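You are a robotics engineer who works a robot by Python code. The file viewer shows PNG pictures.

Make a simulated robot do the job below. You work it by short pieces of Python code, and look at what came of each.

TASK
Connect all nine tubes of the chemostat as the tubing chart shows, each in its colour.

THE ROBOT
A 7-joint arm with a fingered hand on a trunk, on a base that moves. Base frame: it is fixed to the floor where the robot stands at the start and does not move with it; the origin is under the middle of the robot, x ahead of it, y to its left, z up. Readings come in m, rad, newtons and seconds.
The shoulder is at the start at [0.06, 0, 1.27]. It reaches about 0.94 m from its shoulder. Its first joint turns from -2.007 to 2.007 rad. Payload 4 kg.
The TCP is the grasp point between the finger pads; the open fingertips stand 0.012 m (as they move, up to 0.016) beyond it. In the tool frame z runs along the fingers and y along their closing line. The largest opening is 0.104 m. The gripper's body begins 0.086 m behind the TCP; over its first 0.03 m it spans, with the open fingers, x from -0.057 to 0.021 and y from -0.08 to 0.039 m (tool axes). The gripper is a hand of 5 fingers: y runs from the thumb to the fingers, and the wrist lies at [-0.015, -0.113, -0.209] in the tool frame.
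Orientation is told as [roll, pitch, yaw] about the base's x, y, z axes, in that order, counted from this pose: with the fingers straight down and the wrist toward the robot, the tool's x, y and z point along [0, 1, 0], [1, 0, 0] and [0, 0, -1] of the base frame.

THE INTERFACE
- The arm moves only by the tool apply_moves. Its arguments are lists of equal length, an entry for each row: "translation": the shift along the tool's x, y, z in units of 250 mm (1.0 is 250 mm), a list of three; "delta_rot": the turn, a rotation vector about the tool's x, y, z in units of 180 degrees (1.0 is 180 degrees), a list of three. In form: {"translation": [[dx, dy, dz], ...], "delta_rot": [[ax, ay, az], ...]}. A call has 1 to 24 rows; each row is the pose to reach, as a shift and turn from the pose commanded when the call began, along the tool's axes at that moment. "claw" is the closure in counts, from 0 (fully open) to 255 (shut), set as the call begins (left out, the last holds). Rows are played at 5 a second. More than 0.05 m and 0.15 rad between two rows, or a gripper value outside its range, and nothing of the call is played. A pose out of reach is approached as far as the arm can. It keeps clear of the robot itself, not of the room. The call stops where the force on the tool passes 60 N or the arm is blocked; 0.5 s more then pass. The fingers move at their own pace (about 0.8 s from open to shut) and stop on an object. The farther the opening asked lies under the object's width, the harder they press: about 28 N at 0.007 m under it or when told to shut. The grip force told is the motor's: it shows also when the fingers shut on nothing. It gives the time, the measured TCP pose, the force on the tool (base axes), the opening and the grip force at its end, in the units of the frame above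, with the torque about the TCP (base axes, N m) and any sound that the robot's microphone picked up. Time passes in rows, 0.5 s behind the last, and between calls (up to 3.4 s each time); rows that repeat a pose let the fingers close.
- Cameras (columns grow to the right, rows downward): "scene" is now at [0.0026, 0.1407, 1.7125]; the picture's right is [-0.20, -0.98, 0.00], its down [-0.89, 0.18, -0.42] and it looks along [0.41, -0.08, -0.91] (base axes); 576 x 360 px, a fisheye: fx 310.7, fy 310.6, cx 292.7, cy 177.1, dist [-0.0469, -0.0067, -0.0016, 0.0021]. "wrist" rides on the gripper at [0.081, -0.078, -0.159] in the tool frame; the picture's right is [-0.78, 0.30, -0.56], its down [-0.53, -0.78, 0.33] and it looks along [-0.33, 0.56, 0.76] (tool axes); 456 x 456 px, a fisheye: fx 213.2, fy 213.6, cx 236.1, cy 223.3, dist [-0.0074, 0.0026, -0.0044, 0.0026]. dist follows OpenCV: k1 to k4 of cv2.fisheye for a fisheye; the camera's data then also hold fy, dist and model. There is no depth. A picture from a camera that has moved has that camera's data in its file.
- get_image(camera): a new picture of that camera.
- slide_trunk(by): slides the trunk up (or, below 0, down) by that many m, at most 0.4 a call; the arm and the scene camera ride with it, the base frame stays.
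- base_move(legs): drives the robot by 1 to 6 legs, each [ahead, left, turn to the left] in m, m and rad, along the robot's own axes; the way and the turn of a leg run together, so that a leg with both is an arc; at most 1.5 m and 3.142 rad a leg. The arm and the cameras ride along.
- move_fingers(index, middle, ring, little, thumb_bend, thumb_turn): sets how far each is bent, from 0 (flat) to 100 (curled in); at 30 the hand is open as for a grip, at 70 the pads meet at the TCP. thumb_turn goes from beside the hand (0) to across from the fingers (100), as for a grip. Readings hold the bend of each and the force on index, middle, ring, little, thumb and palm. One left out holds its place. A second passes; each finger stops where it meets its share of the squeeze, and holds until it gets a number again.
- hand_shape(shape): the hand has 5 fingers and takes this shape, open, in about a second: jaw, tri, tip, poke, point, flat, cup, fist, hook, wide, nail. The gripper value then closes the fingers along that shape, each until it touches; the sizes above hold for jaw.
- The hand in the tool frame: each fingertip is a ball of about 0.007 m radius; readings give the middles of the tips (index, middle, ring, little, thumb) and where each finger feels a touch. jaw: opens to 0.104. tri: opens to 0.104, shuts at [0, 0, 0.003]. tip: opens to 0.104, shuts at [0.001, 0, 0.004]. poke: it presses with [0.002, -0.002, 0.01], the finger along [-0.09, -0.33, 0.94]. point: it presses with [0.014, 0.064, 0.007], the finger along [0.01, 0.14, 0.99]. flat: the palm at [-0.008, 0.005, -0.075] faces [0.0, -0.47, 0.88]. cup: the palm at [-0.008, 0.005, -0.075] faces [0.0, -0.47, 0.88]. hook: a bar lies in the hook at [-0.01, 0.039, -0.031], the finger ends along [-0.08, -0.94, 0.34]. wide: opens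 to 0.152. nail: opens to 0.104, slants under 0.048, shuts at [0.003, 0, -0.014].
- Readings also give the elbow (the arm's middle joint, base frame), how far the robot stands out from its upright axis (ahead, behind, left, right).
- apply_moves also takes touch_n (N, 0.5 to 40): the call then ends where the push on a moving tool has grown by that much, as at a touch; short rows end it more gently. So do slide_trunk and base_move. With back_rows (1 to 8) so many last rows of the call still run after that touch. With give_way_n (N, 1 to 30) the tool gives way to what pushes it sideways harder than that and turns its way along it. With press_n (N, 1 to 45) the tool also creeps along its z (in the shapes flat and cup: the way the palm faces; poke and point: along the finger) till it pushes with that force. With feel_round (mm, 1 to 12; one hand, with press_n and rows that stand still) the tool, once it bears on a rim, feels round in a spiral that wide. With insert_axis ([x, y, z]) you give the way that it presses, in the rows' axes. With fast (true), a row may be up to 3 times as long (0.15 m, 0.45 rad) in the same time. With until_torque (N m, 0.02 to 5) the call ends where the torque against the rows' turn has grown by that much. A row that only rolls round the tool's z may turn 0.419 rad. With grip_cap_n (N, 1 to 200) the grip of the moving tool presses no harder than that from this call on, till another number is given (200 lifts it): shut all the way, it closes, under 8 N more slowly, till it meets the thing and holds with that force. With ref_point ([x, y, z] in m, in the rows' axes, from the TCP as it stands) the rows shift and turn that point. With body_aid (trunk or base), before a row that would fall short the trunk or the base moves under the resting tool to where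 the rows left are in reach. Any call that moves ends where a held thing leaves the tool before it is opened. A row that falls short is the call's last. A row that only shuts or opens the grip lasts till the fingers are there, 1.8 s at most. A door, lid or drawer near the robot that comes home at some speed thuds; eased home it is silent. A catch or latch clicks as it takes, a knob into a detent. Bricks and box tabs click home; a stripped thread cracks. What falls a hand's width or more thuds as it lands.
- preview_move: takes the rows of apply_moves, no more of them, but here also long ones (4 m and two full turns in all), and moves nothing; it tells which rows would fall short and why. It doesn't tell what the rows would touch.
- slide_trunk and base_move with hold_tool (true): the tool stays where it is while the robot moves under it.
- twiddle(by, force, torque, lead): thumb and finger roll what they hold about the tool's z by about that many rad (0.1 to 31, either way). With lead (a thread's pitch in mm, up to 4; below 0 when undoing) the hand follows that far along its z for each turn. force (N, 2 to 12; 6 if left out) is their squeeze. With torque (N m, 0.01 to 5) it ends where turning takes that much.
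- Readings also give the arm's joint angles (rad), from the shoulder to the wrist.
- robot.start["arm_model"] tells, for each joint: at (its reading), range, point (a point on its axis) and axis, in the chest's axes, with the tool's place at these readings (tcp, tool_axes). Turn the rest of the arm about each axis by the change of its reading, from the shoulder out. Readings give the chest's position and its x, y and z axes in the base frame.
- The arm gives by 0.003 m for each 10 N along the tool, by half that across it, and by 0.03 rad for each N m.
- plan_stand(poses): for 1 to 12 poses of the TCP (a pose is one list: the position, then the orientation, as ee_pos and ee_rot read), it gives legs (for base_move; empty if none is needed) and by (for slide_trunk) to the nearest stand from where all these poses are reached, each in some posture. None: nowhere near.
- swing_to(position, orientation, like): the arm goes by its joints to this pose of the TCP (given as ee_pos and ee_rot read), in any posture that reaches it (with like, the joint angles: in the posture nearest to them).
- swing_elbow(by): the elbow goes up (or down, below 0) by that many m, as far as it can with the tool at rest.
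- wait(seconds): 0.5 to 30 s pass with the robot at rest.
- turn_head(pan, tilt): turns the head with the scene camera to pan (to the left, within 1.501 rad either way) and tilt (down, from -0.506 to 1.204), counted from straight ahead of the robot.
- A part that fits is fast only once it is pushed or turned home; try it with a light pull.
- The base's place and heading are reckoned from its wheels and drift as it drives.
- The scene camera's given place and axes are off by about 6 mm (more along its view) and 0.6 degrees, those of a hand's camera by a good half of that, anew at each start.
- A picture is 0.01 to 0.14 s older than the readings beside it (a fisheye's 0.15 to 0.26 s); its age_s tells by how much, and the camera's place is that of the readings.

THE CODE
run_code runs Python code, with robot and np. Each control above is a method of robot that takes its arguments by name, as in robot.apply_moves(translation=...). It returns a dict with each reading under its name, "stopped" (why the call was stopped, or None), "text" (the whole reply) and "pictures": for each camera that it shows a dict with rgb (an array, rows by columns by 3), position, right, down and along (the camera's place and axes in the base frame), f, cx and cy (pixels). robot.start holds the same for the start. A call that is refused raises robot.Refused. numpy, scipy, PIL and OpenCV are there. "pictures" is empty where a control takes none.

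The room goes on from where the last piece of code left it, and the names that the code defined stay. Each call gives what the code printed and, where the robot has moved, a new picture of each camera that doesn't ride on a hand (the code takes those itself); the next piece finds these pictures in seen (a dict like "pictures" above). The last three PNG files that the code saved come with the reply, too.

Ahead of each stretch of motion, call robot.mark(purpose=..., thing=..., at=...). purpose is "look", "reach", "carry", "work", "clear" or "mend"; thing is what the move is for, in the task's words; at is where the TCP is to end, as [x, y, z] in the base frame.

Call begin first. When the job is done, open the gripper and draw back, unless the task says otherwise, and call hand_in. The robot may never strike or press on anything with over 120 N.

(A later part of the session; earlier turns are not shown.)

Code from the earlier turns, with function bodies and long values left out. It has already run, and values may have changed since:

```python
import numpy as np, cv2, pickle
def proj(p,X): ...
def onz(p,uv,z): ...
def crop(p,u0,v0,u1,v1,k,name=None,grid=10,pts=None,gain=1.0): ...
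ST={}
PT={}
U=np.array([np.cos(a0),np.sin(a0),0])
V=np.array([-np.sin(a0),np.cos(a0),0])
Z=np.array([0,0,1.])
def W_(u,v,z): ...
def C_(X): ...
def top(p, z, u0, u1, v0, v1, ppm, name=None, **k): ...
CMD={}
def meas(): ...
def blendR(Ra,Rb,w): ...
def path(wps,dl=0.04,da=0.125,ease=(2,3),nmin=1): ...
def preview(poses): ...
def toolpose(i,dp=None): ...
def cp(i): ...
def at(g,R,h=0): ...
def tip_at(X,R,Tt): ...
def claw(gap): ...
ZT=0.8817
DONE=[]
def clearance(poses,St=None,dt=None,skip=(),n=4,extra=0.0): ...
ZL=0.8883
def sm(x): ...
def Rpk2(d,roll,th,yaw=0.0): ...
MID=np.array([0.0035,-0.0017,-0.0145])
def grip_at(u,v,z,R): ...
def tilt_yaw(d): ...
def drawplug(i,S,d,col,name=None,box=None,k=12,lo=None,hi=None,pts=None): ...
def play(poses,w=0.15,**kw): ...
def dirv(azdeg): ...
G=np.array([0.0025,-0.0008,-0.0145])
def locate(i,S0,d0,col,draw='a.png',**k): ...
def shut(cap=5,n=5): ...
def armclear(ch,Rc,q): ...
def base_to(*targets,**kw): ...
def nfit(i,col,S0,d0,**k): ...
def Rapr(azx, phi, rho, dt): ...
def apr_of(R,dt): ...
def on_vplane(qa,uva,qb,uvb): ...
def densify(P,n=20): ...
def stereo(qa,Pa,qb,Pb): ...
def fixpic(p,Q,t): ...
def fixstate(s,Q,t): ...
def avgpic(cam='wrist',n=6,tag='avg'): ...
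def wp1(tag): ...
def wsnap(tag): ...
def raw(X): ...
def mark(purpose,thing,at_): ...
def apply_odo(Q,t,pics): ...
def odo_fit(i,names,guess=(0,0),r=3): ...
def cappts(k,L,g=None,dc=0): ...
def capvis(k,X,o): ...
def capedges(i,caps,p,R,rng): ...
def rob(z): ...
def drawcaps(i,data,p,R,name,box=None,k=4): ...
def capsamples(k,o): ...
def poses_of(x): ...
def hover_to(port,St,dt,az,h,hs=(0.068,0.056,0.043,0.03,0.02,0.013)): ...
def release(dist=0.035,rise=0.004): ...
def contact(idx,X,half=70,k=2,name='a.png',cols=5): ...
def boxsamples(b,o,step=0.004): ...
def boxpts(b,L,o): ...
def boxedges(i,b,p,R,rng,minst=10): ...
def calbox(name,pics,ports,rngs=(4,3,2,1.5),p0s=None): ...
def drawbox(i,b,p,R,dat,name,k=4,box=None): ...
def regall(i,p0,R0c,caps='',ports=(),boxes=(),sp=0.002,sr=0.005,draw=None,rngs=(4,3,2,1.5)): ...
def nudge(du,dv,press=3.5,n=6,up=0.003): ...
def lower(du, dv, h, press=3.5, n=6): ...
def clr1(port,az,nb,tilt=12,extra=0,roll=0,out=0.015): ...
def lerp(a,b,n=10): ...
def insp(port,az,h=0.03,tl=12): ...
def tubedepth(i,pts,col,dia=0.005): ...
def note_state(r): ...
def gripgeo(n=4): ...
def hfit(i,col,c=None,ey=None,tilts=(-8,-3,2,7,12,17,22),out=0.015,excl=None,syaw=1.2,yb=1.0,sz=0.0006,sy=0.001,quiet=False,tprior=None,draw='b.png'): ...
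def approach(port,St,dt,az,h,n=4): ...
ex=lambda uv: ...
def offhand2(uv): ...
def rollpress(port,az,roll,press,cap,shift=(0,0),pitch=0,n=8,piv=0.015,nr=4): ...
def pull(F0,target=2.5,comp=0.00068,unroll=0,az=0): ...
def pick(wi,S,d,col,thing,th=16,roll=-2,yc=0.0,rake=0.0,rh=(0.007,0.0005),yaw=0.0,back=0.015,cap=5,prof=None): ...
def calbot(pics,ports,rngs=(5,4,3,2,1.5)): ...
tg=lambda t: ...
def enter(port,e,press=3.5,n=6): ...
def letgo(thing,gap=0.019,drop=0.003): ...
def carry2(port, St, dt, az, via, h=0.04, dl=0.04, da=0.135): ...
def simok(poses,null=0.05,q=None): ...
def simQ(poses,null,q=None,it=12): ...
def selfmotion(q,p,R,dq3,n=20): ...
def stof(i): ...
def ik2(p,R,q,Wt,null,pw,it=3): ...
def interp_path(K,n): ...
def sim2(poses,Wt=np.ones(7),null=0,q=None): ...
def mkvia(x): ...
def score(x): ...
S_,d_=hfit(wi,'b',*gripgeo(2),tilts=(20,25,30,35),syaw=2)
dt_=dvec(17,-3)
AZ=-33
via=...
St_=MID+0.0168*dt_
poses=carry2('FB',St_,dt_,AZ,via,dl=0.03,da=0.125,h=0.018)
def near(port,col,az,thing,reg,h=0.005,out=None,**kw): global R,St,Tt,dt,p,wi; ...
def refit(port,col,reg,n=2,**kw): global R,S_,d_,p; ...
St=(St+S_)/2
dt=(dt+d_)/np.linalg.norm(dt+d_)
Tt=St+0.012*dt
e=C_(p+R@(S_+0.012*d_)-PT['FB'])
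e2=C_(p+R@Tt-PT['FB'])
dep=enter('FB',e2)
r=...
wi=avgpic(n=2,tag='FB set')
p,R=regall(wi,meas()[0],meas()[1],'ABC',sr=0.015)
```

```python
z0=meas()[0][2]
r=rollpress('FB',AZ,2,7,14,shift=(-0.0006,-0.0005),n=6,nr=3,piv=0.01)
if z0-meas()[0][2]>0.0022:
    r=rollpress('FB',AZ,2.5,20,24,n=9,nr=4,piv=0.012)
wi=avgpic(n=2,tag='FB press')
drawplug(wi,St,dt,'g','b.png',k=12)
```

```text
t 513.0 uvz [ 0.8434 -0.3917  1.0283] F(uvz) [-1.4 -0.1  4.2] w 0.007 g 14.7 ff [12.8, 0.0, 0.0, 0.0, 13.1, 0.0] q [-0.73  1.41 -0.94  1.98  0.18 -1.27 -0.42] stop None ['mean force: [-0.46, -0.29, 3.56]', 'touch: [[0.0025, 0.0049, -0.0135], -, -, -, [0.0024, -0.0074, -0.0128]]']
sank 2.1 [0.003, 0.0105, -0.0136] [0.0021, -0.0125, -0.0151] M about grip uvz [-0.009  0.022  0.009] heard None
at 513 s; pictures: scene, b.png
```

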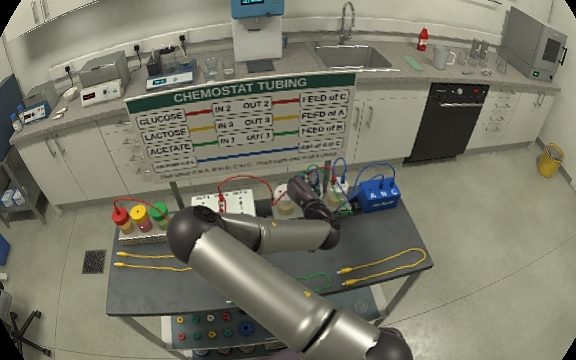

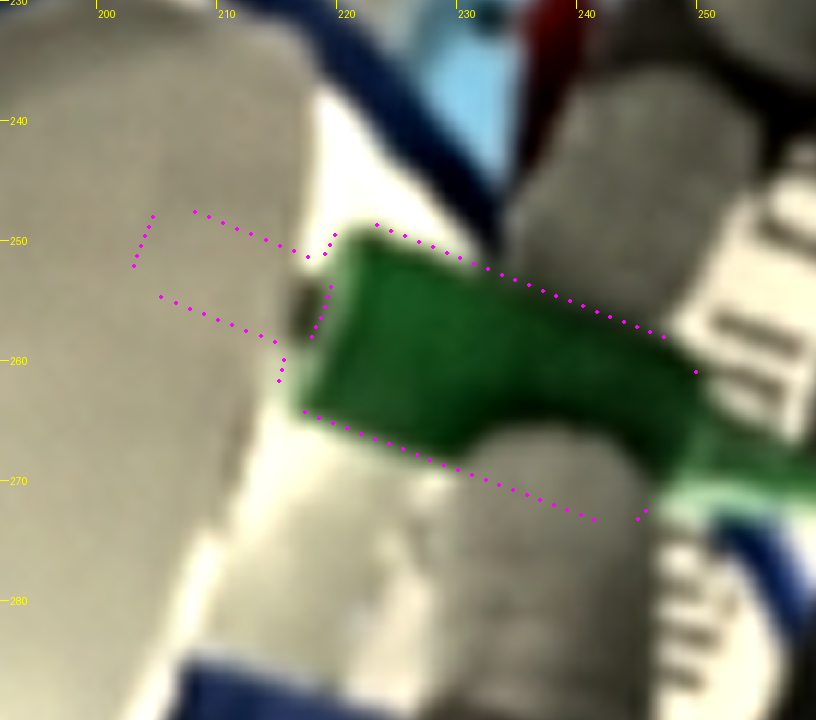

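```python
def finish(port,az,thing,roll=2.5,unroll=4,comp=0.0006,n=9,shift=(0,0)):
    r=rollpress(port,az,roll,20,24,n=n,nr=4,piv=0.012,shift=shift)
    if r.get('heard') and 'snap' in r['heard']:
        F=C_(np.array(r['contact_force'])); CMD['p']=CMD['p']+0.00025*(F[0]*U+F[1]*V)
        mark('work','light pull on the '+thing,CMD['p']+0.004*Z)
        r=pull(F[2],unroll=unroll,az=az,comp=comp); DONE.append(port); return r
r=finish('FB',AZ,'green tube at FEED of B',shift=(-0.0004,0))
wi=avgpic(n=2,tag='FB home'); crop(cp(wi),0,0,456,456,2.2,'w.png',grid=50,gain=1.1); print(DONE)
```

```text
t 515.0 uvz [ 0.8415 -0.3925  1.0192] F(uvz) [-1.9 -0.7 17.4] w 0.0067 g 24.0 ff [21.4, 0.0, 0.0, 0.0, 21.8, 0.0] q [-0.71  1.44 -0.9   1.96  0.23 -1.31 -0.41] stop None ['mean force: [-1.93, -1.3, 13.19]', 'touch: [[0.0019, 0.0064, -0.011], -, -, -, [0.0022, -0.007, -0.0128]]', 'heard: snap']
sank 9.2 [0.0031, 0.0103, -0.0125] [-0.0012, -0.0123, -0.0164] M about grip uvz [ 0.016 -0.05  -0.053] heard snap
t 516.5 uvz [ 0.8427 -0.3917  1.022 ] F(uvz) [-2.3  0.2 -5.1] w 0.0063 g 9.3 ff [9.1, 0.0, 0.0, 0.1, 10.2, 0.1] q [-0.73  1.42 -0.93  1.97  0.18 -1.26 -0.43] stop None ['mean force: [-1.9, -0.71, -5.01]', 'touch: [[0.0041, 0.0064, -0.0139], -, -, -, [0.0013, -0.0076, -0.0129]]']
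   err mm [ 2.1 -0.4 -9.5] mrad [-1.3  0.3  1.2]
rose 2.8 None mean F [-1.9, -0.71, -5.01] [0.0041, 0.0092, -0.0135]
['OUT2', 'FC', 'AC', 'PC', 'IN2', 'GLU', 'AB', 'PB', 'FB']
at 517 s; pictures: scene, w.png
```

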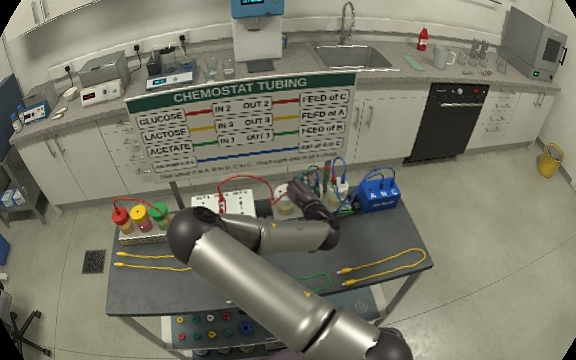

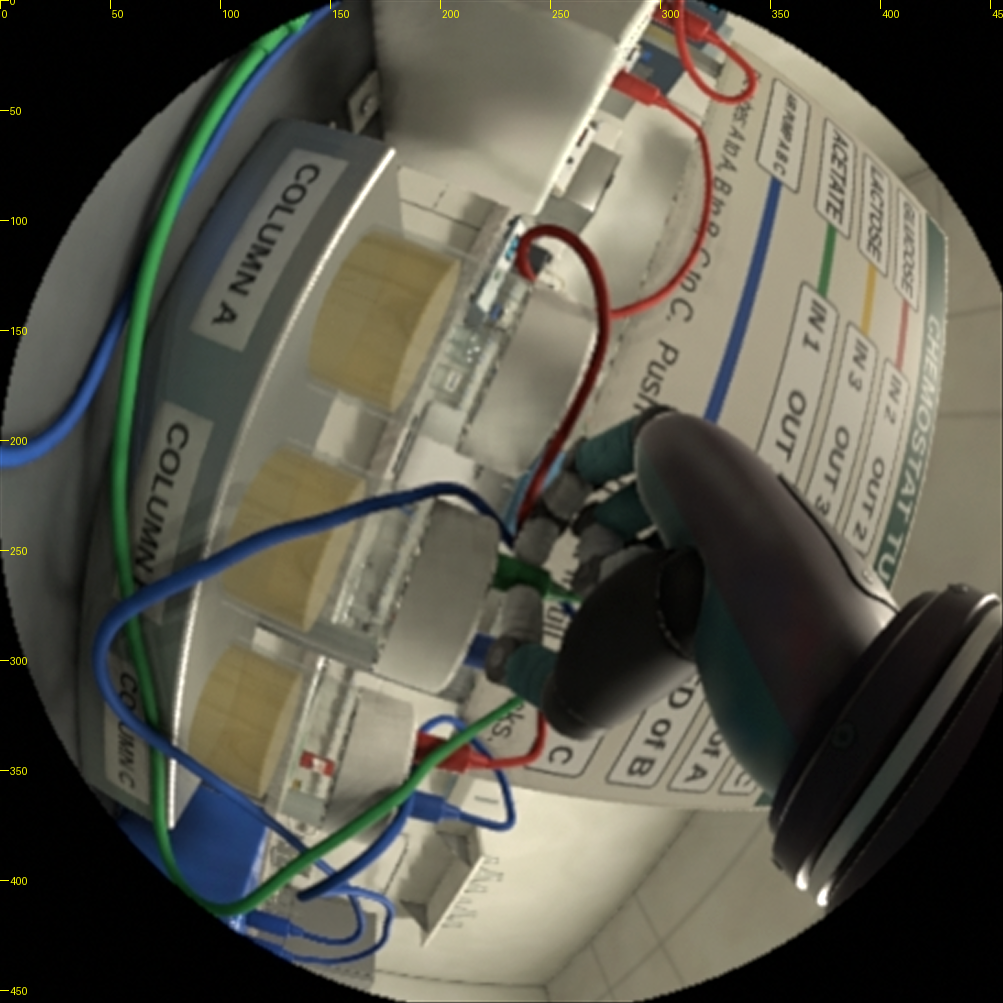

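```python
for uv in [(128,14),(112,30),(95,60),(75,115),(60,180)]: print(uv,C_(onz(cp(wi),uv,ZL).reshape(3)))
d=dirv(95); Rp=Rpk2(d,-2,12); hov=grip_at(0.685,-0.215,0.975,Rp)
p0,R0c=letgo('green tube at FEED of B',gap=0.017,drop=0.003)
wps=[(p0-0.03*dirv(AZ+8)+0.004*Z,R0c),grip_at(0.735,-0.335,1.03,blendR(R0c,Rp,0.2)),grip_at(0.69,-0.26,1.01,blendR(R0c,Rp,0.7)),hov]
poses=path(wps,dl=0.032,da=0.135,ease=(2,2)); print(len(poses)); cl=clearance(poses[1:]); print(np.round(sim2(poses)[0][::4],2))
mark('reach','green tube, other plug',W_(0.74,-0.27,0.875))
r=play(poses,w=0.8)
wi=avgpic(n=3,tag='over g2a'); si=avgpic('scene',4)
crop(cp(wi),0,0,456,456,2.2,'w.png',grid=50,gain=1.1)
top(cp(wi),ZL,0.62,0.82,-0.42,-0.06,3600,'a.png',grid=0.02,gain=1.3)
top(cp(si),ZL,0.62,0.82,-0.42,-0.06,3600,'b.png',grid=0.02,gain=1.3)
```

```text
(128, 14) [ 0.7521 -0.2721  0.8883]
(112, 30) [ 0.7518 -0.2871  0.8883]
(95, 60) [ 0.7573 -0.306   0.8883]
(75, 115) [ 0.769  -0.3363  0.8883]
(60, 180) [ 0.7815 -0.3739  0.8883]
t 518.1 uvz [ 0.8436 -0.391   1.0192] F(uvz) [ 1.  -0.5  0.1] w 0.0182 g 0.1 ff [0.0, 0.0, 0.1, 0.1, 0.0, 0.1] q [-0.73  1.42 -0.93  1.97  0.18 -1.26 -0.43] stop None []
   err mm [ 0.9  0.7 -1.4] mrad [ 1.2  0.8 -1.9]
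16
clearance: ['vA/idip row0 17mm', 'vB/ttip row0 17mm', 'plug FB/itip row0 20mm', 'plug AB/ttip row0 40mm']
[[-0.73  1.42 -0.93  1.97  0.18 -1.26 -0.43]
 [-0.89  1.23 -0.86  2.23  0.18 -1.21 -0.35]
 [-0.91  0.87 -0.75  2.31  0.04 -0.84 -0.1 ]
 [-0.67  0.69 -0.49  2.25 -0.15 -0.56  0.28]
 [-0.36  0.73 -0.18  2.16 -0.36 -0.48  0.64]]
t 521.9 uvz [ 0.6867 -0.2142  0.9607] F(uvz) [-0.7 -0.4  0. ] w 0.0182 g 0.1 ff [0.0, 0.0, 0.0, 0.1, 0.1, 0.1] q [-0.35  0.73 -0.16  2.16 -0.32 -0.47  0.61] stop None []
   err mm [-0.6  1.   0.5] mrad [-3.5  1.5 -5.7]
at 522 s; pictures: scene, w.png, a.png, b.png
```

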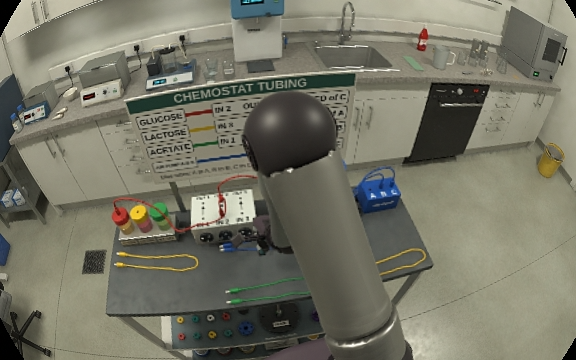

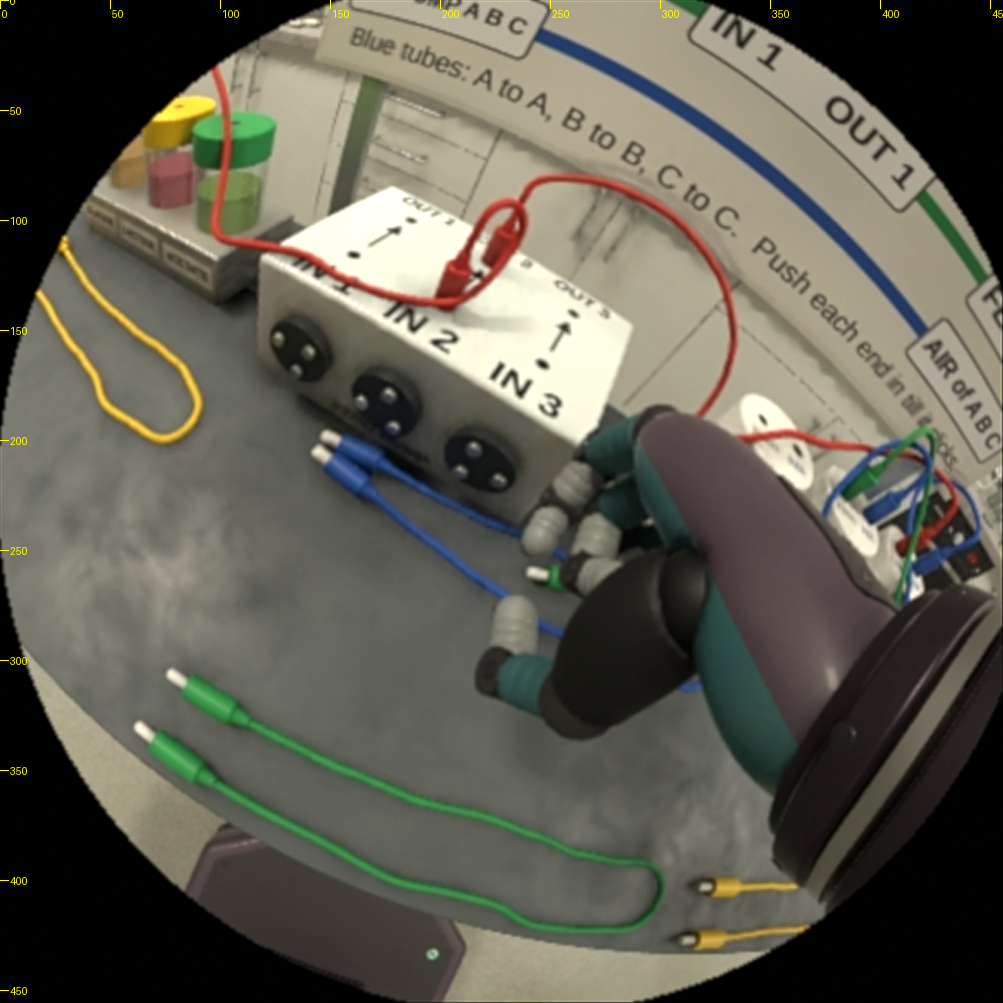

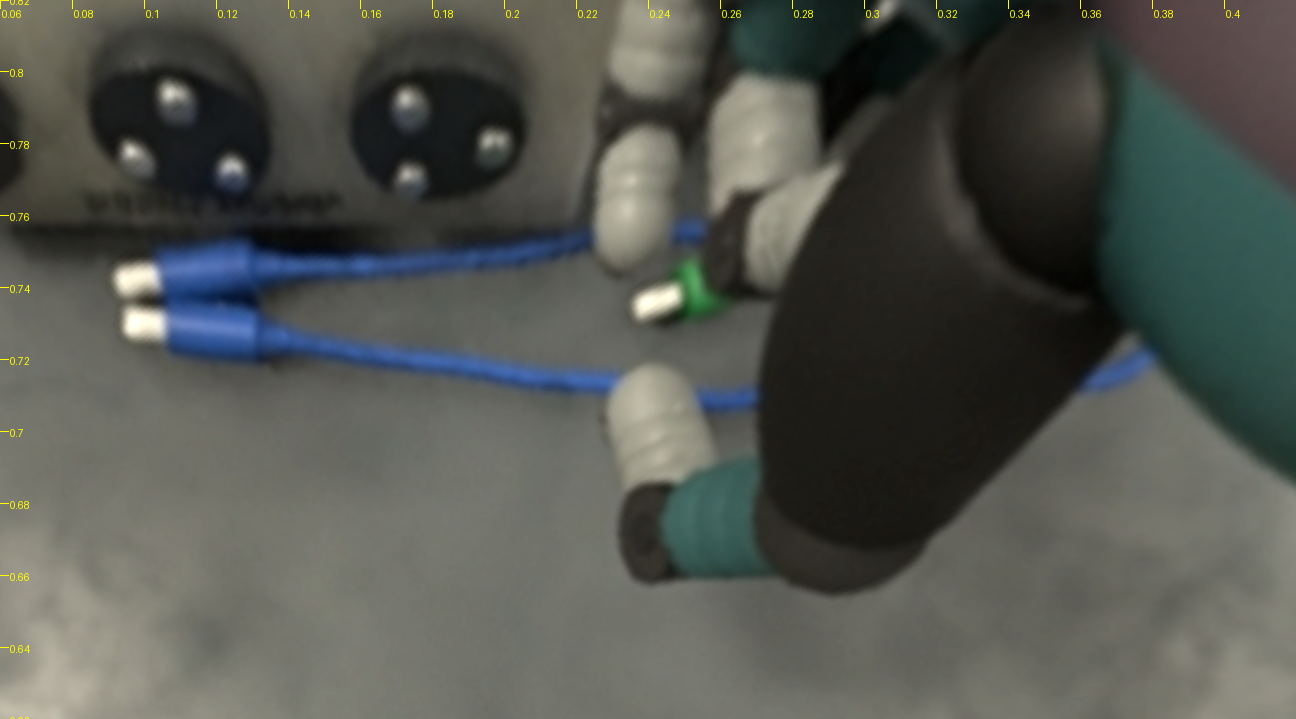

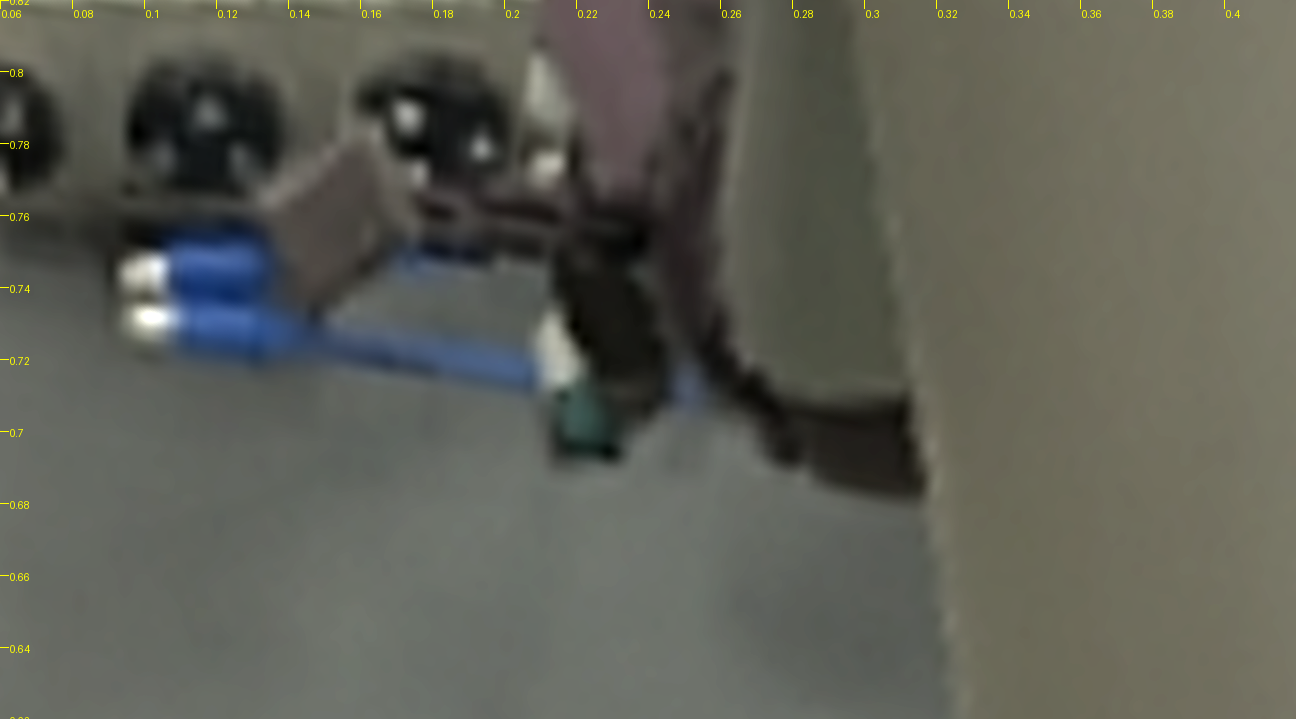

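```python
Rs_=Rpk2(dirv(90),6,8); IT=np.array([0.006,0.059,0.003])
def itip_at(u,v,h,R=None): R=Rs_ if R is None else R; return (W_(u,v,ZT+0.007+h)-R@IT,R)
hov=itip_at(0.733,-0.153,0.022); print(C_(hov[0]),C_(hov[0]+Rs_@np.array([0,-0.06,0.002])),C_(hov[0]+Rs_@np.array([0.008,0.03,-0.07])))
poses=path([(CMD['p']+0.5*(hov[0]-CMD['p'])*[1,1,0]-0.008*U,blendR(CMD['R'],Rs_,0.7)),itip_at(0.729,-0.154,0.055),hov],dl=0.022,da=0.1,ease=(2,2)); print(len(poses),[np.round(C_(p_+R_@IT),3) for p_,R_ in poses])
mark('work','draw the blue plug out from under the pump front',itip_at(0.668,-0.153,0)[0])
r=play(poses,claw=0,w=0.6)
wi=avgpic(n=3,tag='over b2'); print(ST['fingertips'])
p,R=toolpose(wi)[:2]; IT=np.array(ST['fingertips'][0]); print('index tip',C_(p+R@IT))
crop(cp(wi),0,0,456,456,2.2,'w.png',grid=50,gain=1.1,pts=proj(cp(wi),[W_(0.735,-0.153,ZT+0.0025),W_(0.668,-0.153,ZT+0.0025)]))
top(cp(wi),ZT+0.0025,0.62,0.82,-0.42,-0.06,3600,'a.png',grid=0.02,gain=1.3,pts=[(p+R@IT)*[1,1,0]+(ZT+0.0025)*Z])
```

```text
[ 0.6745 -0.1594  0.919 ] [ 0.6147 -0.1591  0.9233] [ 0.7117 -0.1612  0.9859]
7 [array([ 0.742, -0.199,  0.959]), array([ 0.735, -0.19 ,  0.957]), array([ 0.731, -0.173,  0.954]), array([ 0.729, -0.157,  0.947]), array([ 0.73 , -0.153,  0.929]), array([ 0.732, -0.153,  0.917]), array([ 0.733, -0.153,  0.911])]
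t 523.7 uvz [ 0.676  -0.1598  0.9182] F(uvz) [-0.7 -0.2  0. ] w 0.0932 g 0.1 ff [0.1, 0.1, 0.1, 0.1, 0.0, 0.0] q [-0.61  0.85 -0.23  2.03 -0.05 -0.26  0.63] stop None []
   err mm [ 1.4 -0.4 -0.8] mrad [ 0.8 -3.7  2.7]
[[0.0003, 0.0589, 0.0022], [-0.0073, -0.0037, -0.048], [-0.0248, -0.0075, -0.0548], [-0.0367, -0.0087, -0.062], [-0.0005, -0.0603, 0.0027]]
index tip [ 0.7336 -0.1589  0.909 ]
at 526 s; pictures: scene, w.png, a.png
```

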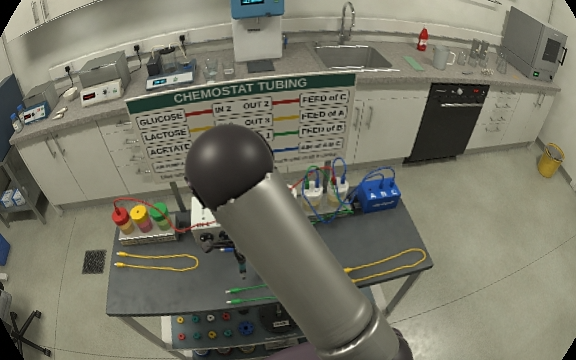

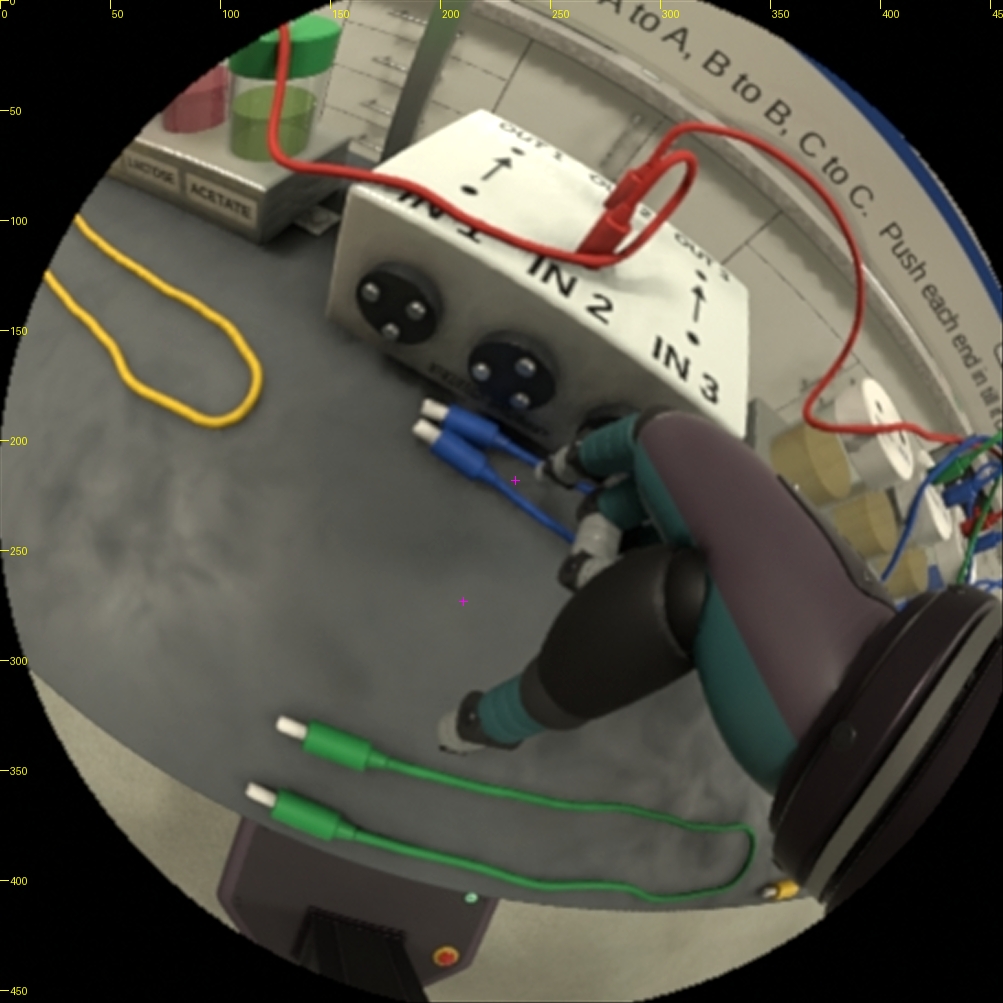

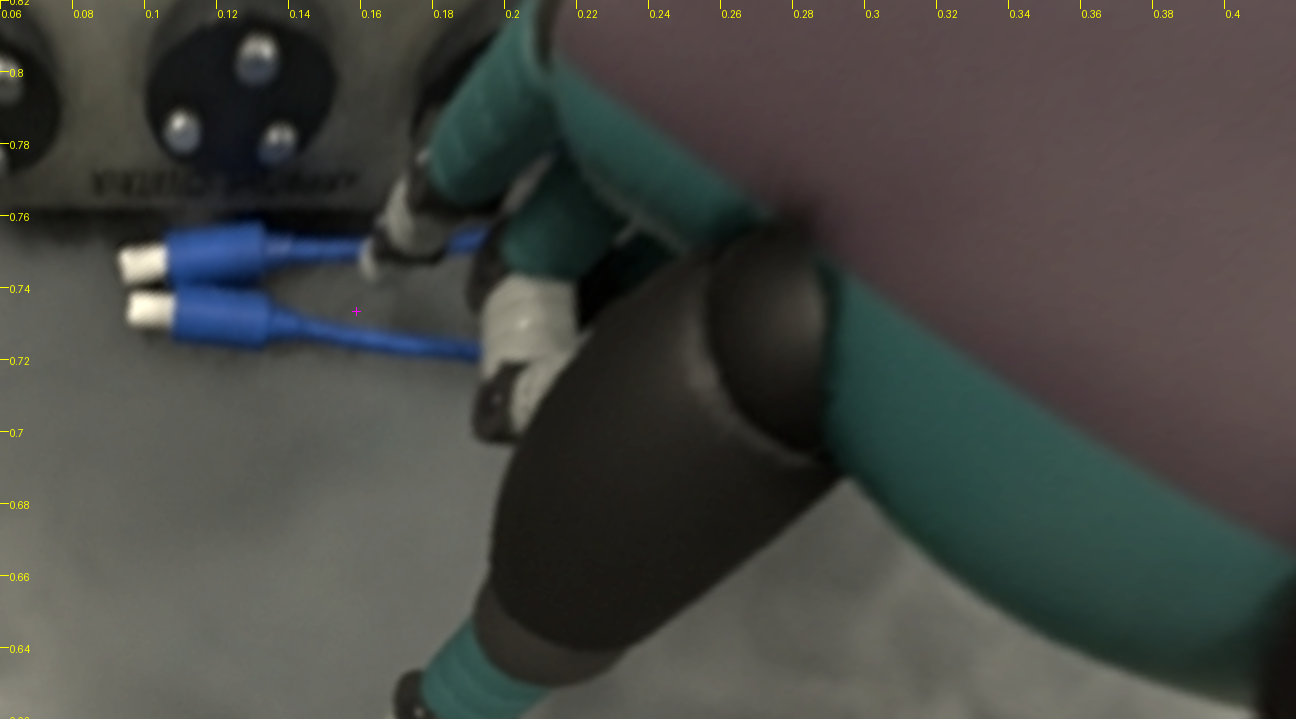

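```python
CMD['p']=p.copy(); CMD['R']=blendR(CMD['R'],R,0.5); Rs_=CMD['R'].copy()
r=play([itip_at(0.7365,-0.157,0.014),itip_at(0.738,-0.155,0.008),itip_at(0.738,-0.155,0.004),itip_at(0.738,-0.155,0.0015),itip_at(0.738,-0.155,0.0003)],touch_n=2.5,w=0)
p,R=meas(); print('index tip',C_(p+R@IT),r.get('touch'))
if C_(p+R@IT)[2]<ZT+0.0105:
    h=(CMD['p']+CMD['R']@IT)[2]-ZT-0.007+(0.001 if r['stopped'] else 0)
    poses=[itip_at(0.738-0.068*sm(f),-0.155-0.006*f*f,h) for f in np.linspace(0,1,10)[1:]]+[itip_at(0.674,-0.161,h+0.004),itip_at(0.677,-0.163,h+0.014),itip_at(0.68,-0.168,h+0.03)]
    r=play(poses,w=0.3)
wi=avgpic(n=3,tag='swept'); si=avgpic('scene',3)
crop(cp(wi),0,0,456,456,2.2,'w.png',grid=50,gain=1.1)
top(cp(wi),ZT+0.004,0.62,0.82,-0.42,-0.06,3600,'a.png',grid=0.02,gain=1.3)
```

```text
t 529.8 uvz [ 0.6802 -0.1552  0.8972] F(uvz) [-0.1  0.1 -0.4] w 0.0932 g 0.1 ff [0.0, 0.0, 0.0, 0.0, 0.0, 0.0] q [-0.61  0.91 -0.23  1.99 -0.04 -0.28  0.63] stop None []
   err mm [0.6 0.5 0.1] mrad [ 0.2 -1.1  0.5]
index tip [ 0.7386 -0.1545  0.8891] None
t 532.9 uvz [ 0.6225 -0.1686  0.9276] F(uvz) [-0.4  0.6  0. ] w 0.0931 g 0.1 ff [0.0, 0.0, 0.0, 0.1, 0.0, 0.0] q [-0.71  0.78 -0.28  2.2  -0.01 -0.35  0.65] stop None []
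   err mm [0.9 0.1 0.5] mrad [ 0.2 -1.1  0.5]
at 536 s; pictures: scene, w.png, a.png
```

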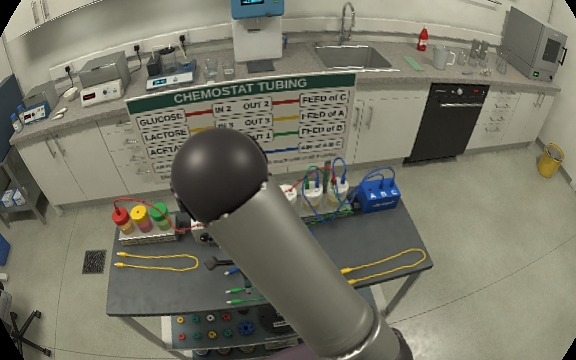

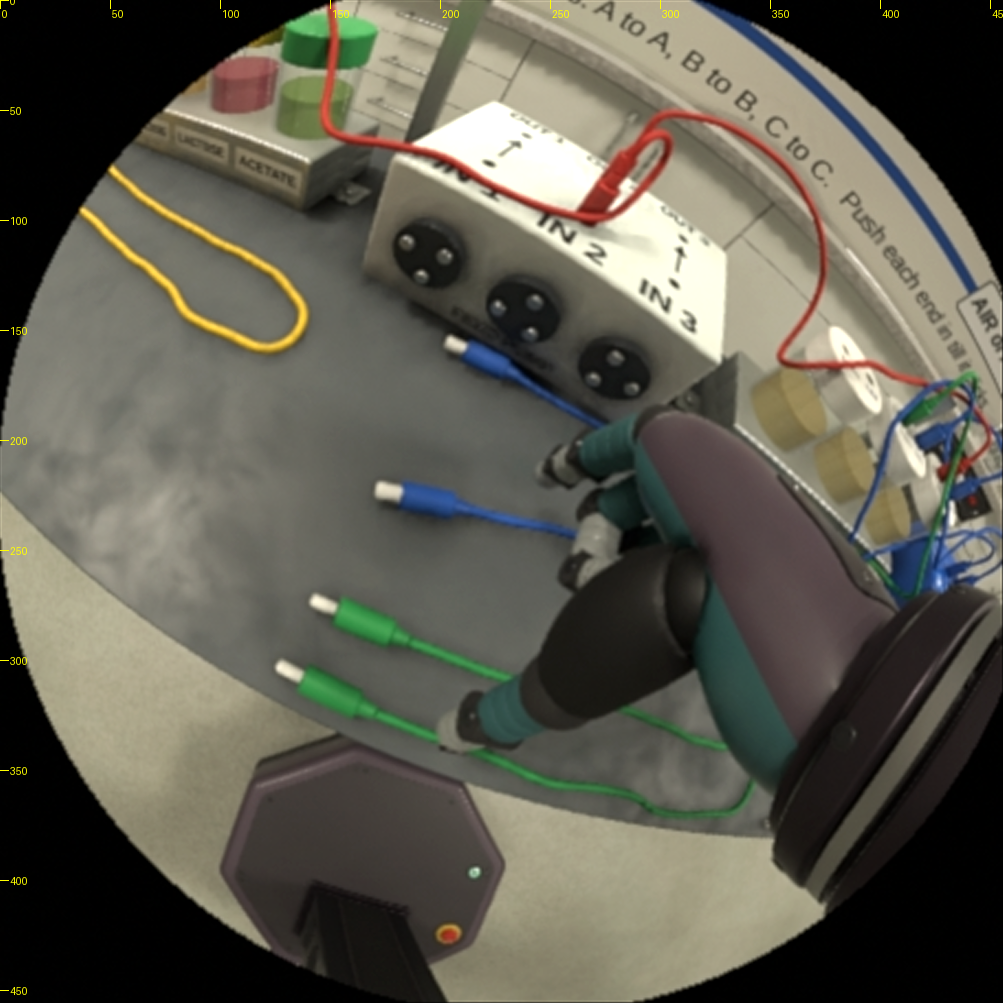

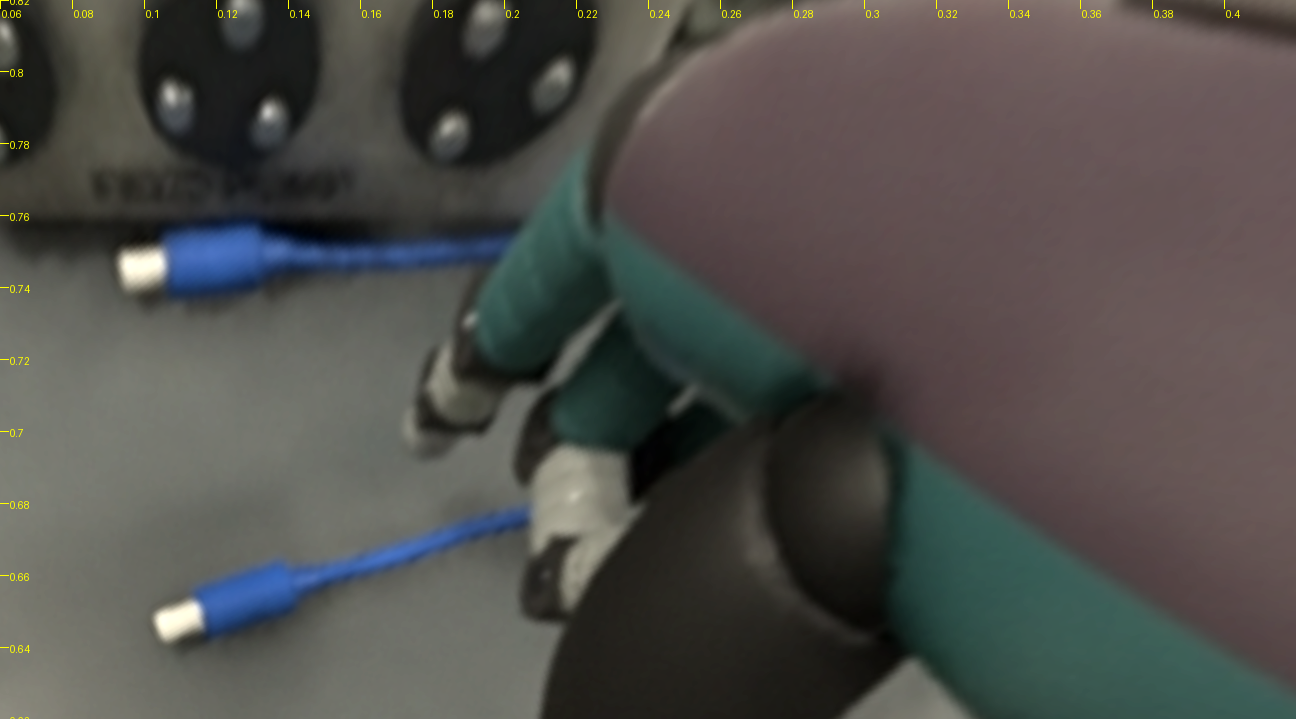

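```python
S=W_(0.739,-0.249,ZL); d=dirv(106); Rp=Rpk2(d,-2,15); g=S-0.016*d; hov=at(g-0.004*U,Rp,0.026)
clearance([hov,at(g-0.003*U,Rp,0.006),at(g-0.015*U,Rp,0.0)],n=5,extra=0.006)
poses=path([grip_at(0.665,-0.215,0.945,blendR(CMD['R'],Rp,0.5)),grip_at(0.71,-0.258,0.93,Rp),hov],dl=0.025,da=0.1,ease=(2,2)); print(len(poses)); clearance(poses[3:],extra=0.006)
mark('reach','green tube, other plug',at(g,Rp)[0])
r=play(poses,claw=claw(0.018),w=0.6)
wi=avgpic(n=3,tag='hover g2a')
S,d=locate(wi,S,d,'g',rng=0.012,daz=18,sz=0.0007,sd_=0.06,draw='b.png')
crop(cp(wi),0,0,456,456,2.2,'w.png',grid=50,gain=1.1)
top(cp(wi),ZT+0.0025,0.66,0.80,-0.32,-0.16,6000,'a.png',grid=0.01,gain=1.3)
```

```text
clearance: ['table/itip row2 -0mm', 'vA/palm row1 7mm', 'vrack/ipip row1 12mm', 'pump/ipip row0 25mm', 'vB/palm row1 54mm']
9
clearance: ['vA/palm row5 8mm', 'vrack/rpip row5 14mm', 'pump/ipip row2 20mm', 'table/itip row5 26mm']
t 539.0 uvz [ 0.7416 -0.2658  0.8991] F(uvz) [ 0.3 -0.3  0.9] w 0.0184 g 0.0 ff [0.2, 0.1, 0.0, 0.1, 0.0, 0.0] q [ 0.01  0.97 -0.04  1.89 -0.9  -0.54  0.77] stop None []
   err mm [ 1.3 -3.1 -0.6] mrad [-0.8 -2.  -2.7]
search score 1.43
lying S [ 0.741  -0.2511  0.8878] az 107.6 el -2.2 cost 0.36
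at 539 s; pictures: scene, b.png, w.png, a.png
```

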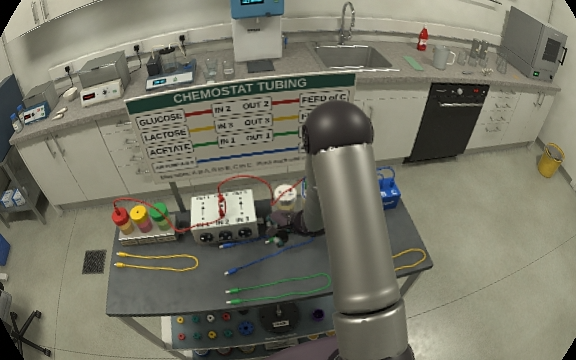

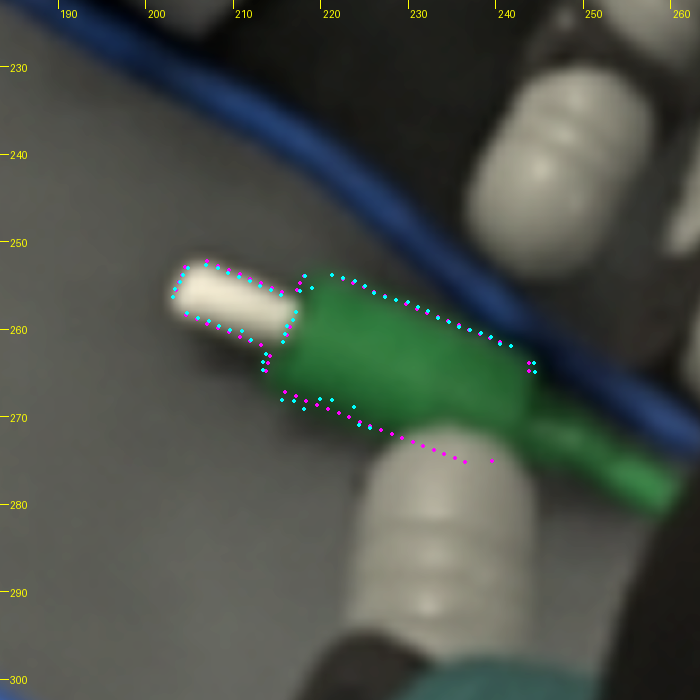

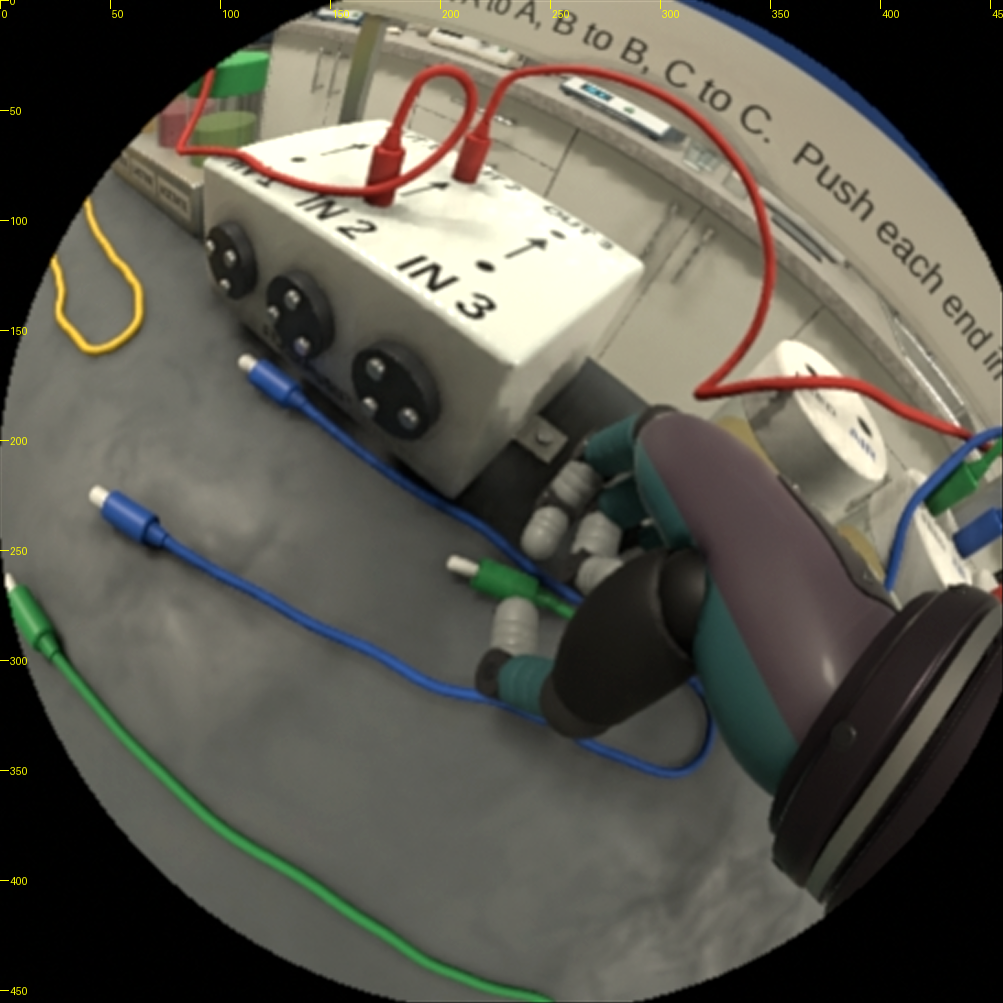

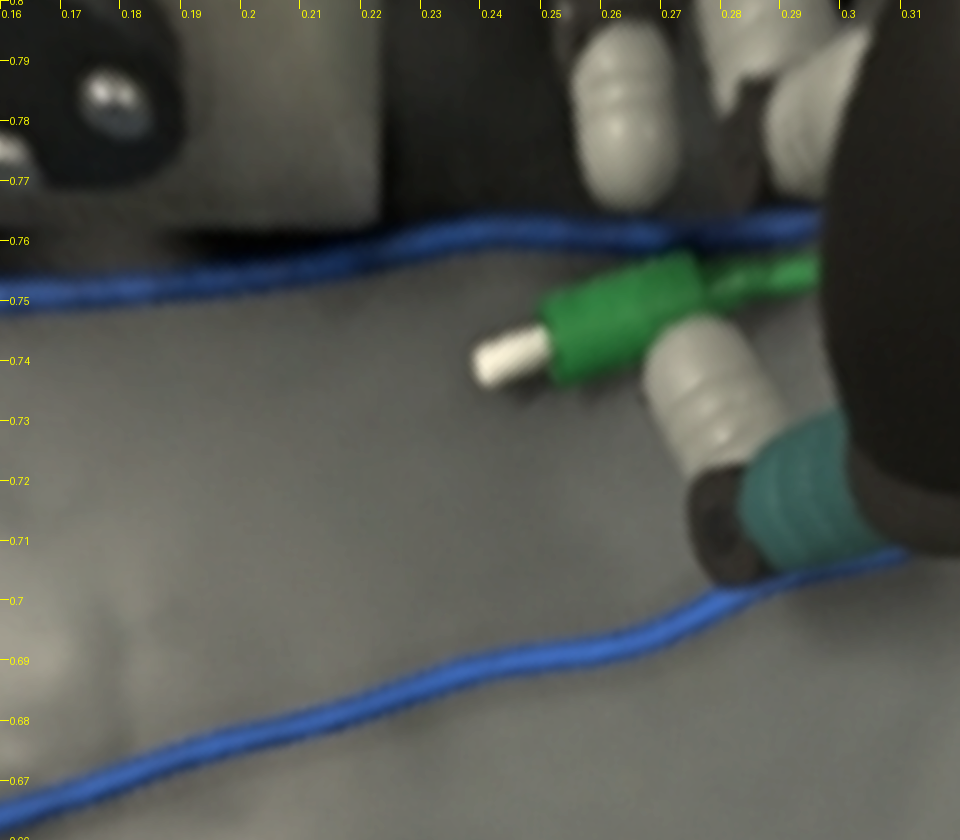

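```python
def pick2(wi,S,d,col,thing,th=16,roll=-2,yc=0.0,yaw=0.0,back=0.0155,prof=None):
    p,R=toolpose(wi)[:2]; CMD['p']=p.copy(); CMD['R']=blendR(CMD['R'],R,0.5)
    d=d*[1,1,0]; d/=np.linalg.norm(d)
    Rp=Rpk2(d,roll,th,yaw); ey=Rp[:,1]*[1,1,0]; ey/=np.linalg.norm(ey)
    g=S-back*d+yc*ey; g[2]=0.8888; rake=prof[-1][1]; mark('reach',thing,at(g-rake*ey,Rp)[0])
    R0c=CMD['R'].copy(); h0=CMD['p']+R0c@G-g; poses=[]
    for h,rk in [x for x in prof if x[0]<h0[2]-0.002]:
        f=float(np.clip((h0[2]-h)/max(h0[2]-0.015,0.004),0,1)); poses.append(at(g+(1-f)*h0*[1,1,0]-rk*ey,blendR(R0c,Rp,f),h))
    clearance(poses,n=3,extra=0.006,skip=('table',))
    r=play(poses,touch_n=2.5,w=0); p,R=meas(); off=C_(p+R@G-g+rake*ey); print('pinch centre off goal mm',np.round(off*1000,1),r.get('touch'))
    i=avgpic(n=2,tag='down '+thing); p,R=toolpose(i)[:2]
    S2,d2=locate(i,p+R@G+back*d+0.003*ey*np.sign(rake),d,col,rng=0.011,daz=15,sz=0.0007,sd_=0.06,draw='a.png'); out=(S2-p-R@MID)@d2; print('out %.1f'%(out*1000))
    if off[2]>0.0028 or abs(out-back)>0.003: print('NOT closing'); return None
    r=shut(5); i=avgpic(n=2,tag='shut '+thing); c_,e_=gripgeo(1); print('contact middle',np.round(c_*1000,1))
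    St,dt=hfit(i,col,c_,e_,tilts=(th+2,),out=out,tprior=(th+2,3),syaw=2.5); return i,St,dt
prof=[(0.02,0),(0.014,0),(0.009,0),(0.0065,0.0015),(0.0058,0.0045),(0.005,0.007),(0.0035,0.009),(0.0015,0.0095),(0,0.0095),(-0.001,0.0095),(-0.002,0.0095),(-0.003,0.0095)]
res=pick2(wi,S,d,'g','green tube, other plug',th=16,roll=1,yc=-0.0022,prof=prof)
if res: wi,St,dt=res
crop(cp(wp1('x')),100,120,340,360,4,'w.png',grid=50,gain=1.1)
```

```text
clearance: ['vA/palm row1 -1mm', 'vrack/rmcp row11 4mm', 'pump/ipip row1 25mm']
t 540.1 uvz [ 0.7429 -0.2647  0.894 ] F(uvz) [-3.5 -0.9  0.5] w 0.0185 g 0.0 ff [0.0, 3.3, 0.1, 0.0, 0.1, 0.0] q [ 0.06  0.99  0.    1.85 -1.05 -0.48  0.87] stop stopped in row 3: the force on the tool changed by as much as was asked; the commanded pose now lies on the row's line, as far along as the tool got ['touch: [-, [-0.0119, 0.0371, -0.0349], -, -, -]', "stopped in row 3: the force on the tool changed by as much as was asked; the commanded pose now lies on the row's line, as far along as the tool got"]
pinch centre off goal mm [ 8.1  2.9 19.8] [None, [-0.0119, 0.0371, -0.0349], None, None, None]
search score 1.49
lying S [ 0.7413 -0.2504  0.8883] az 109.2 el -0.4 cost 0.36
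out 14.1
NOT closing
at 540 s; pictures: scene, a.png, w.png
```

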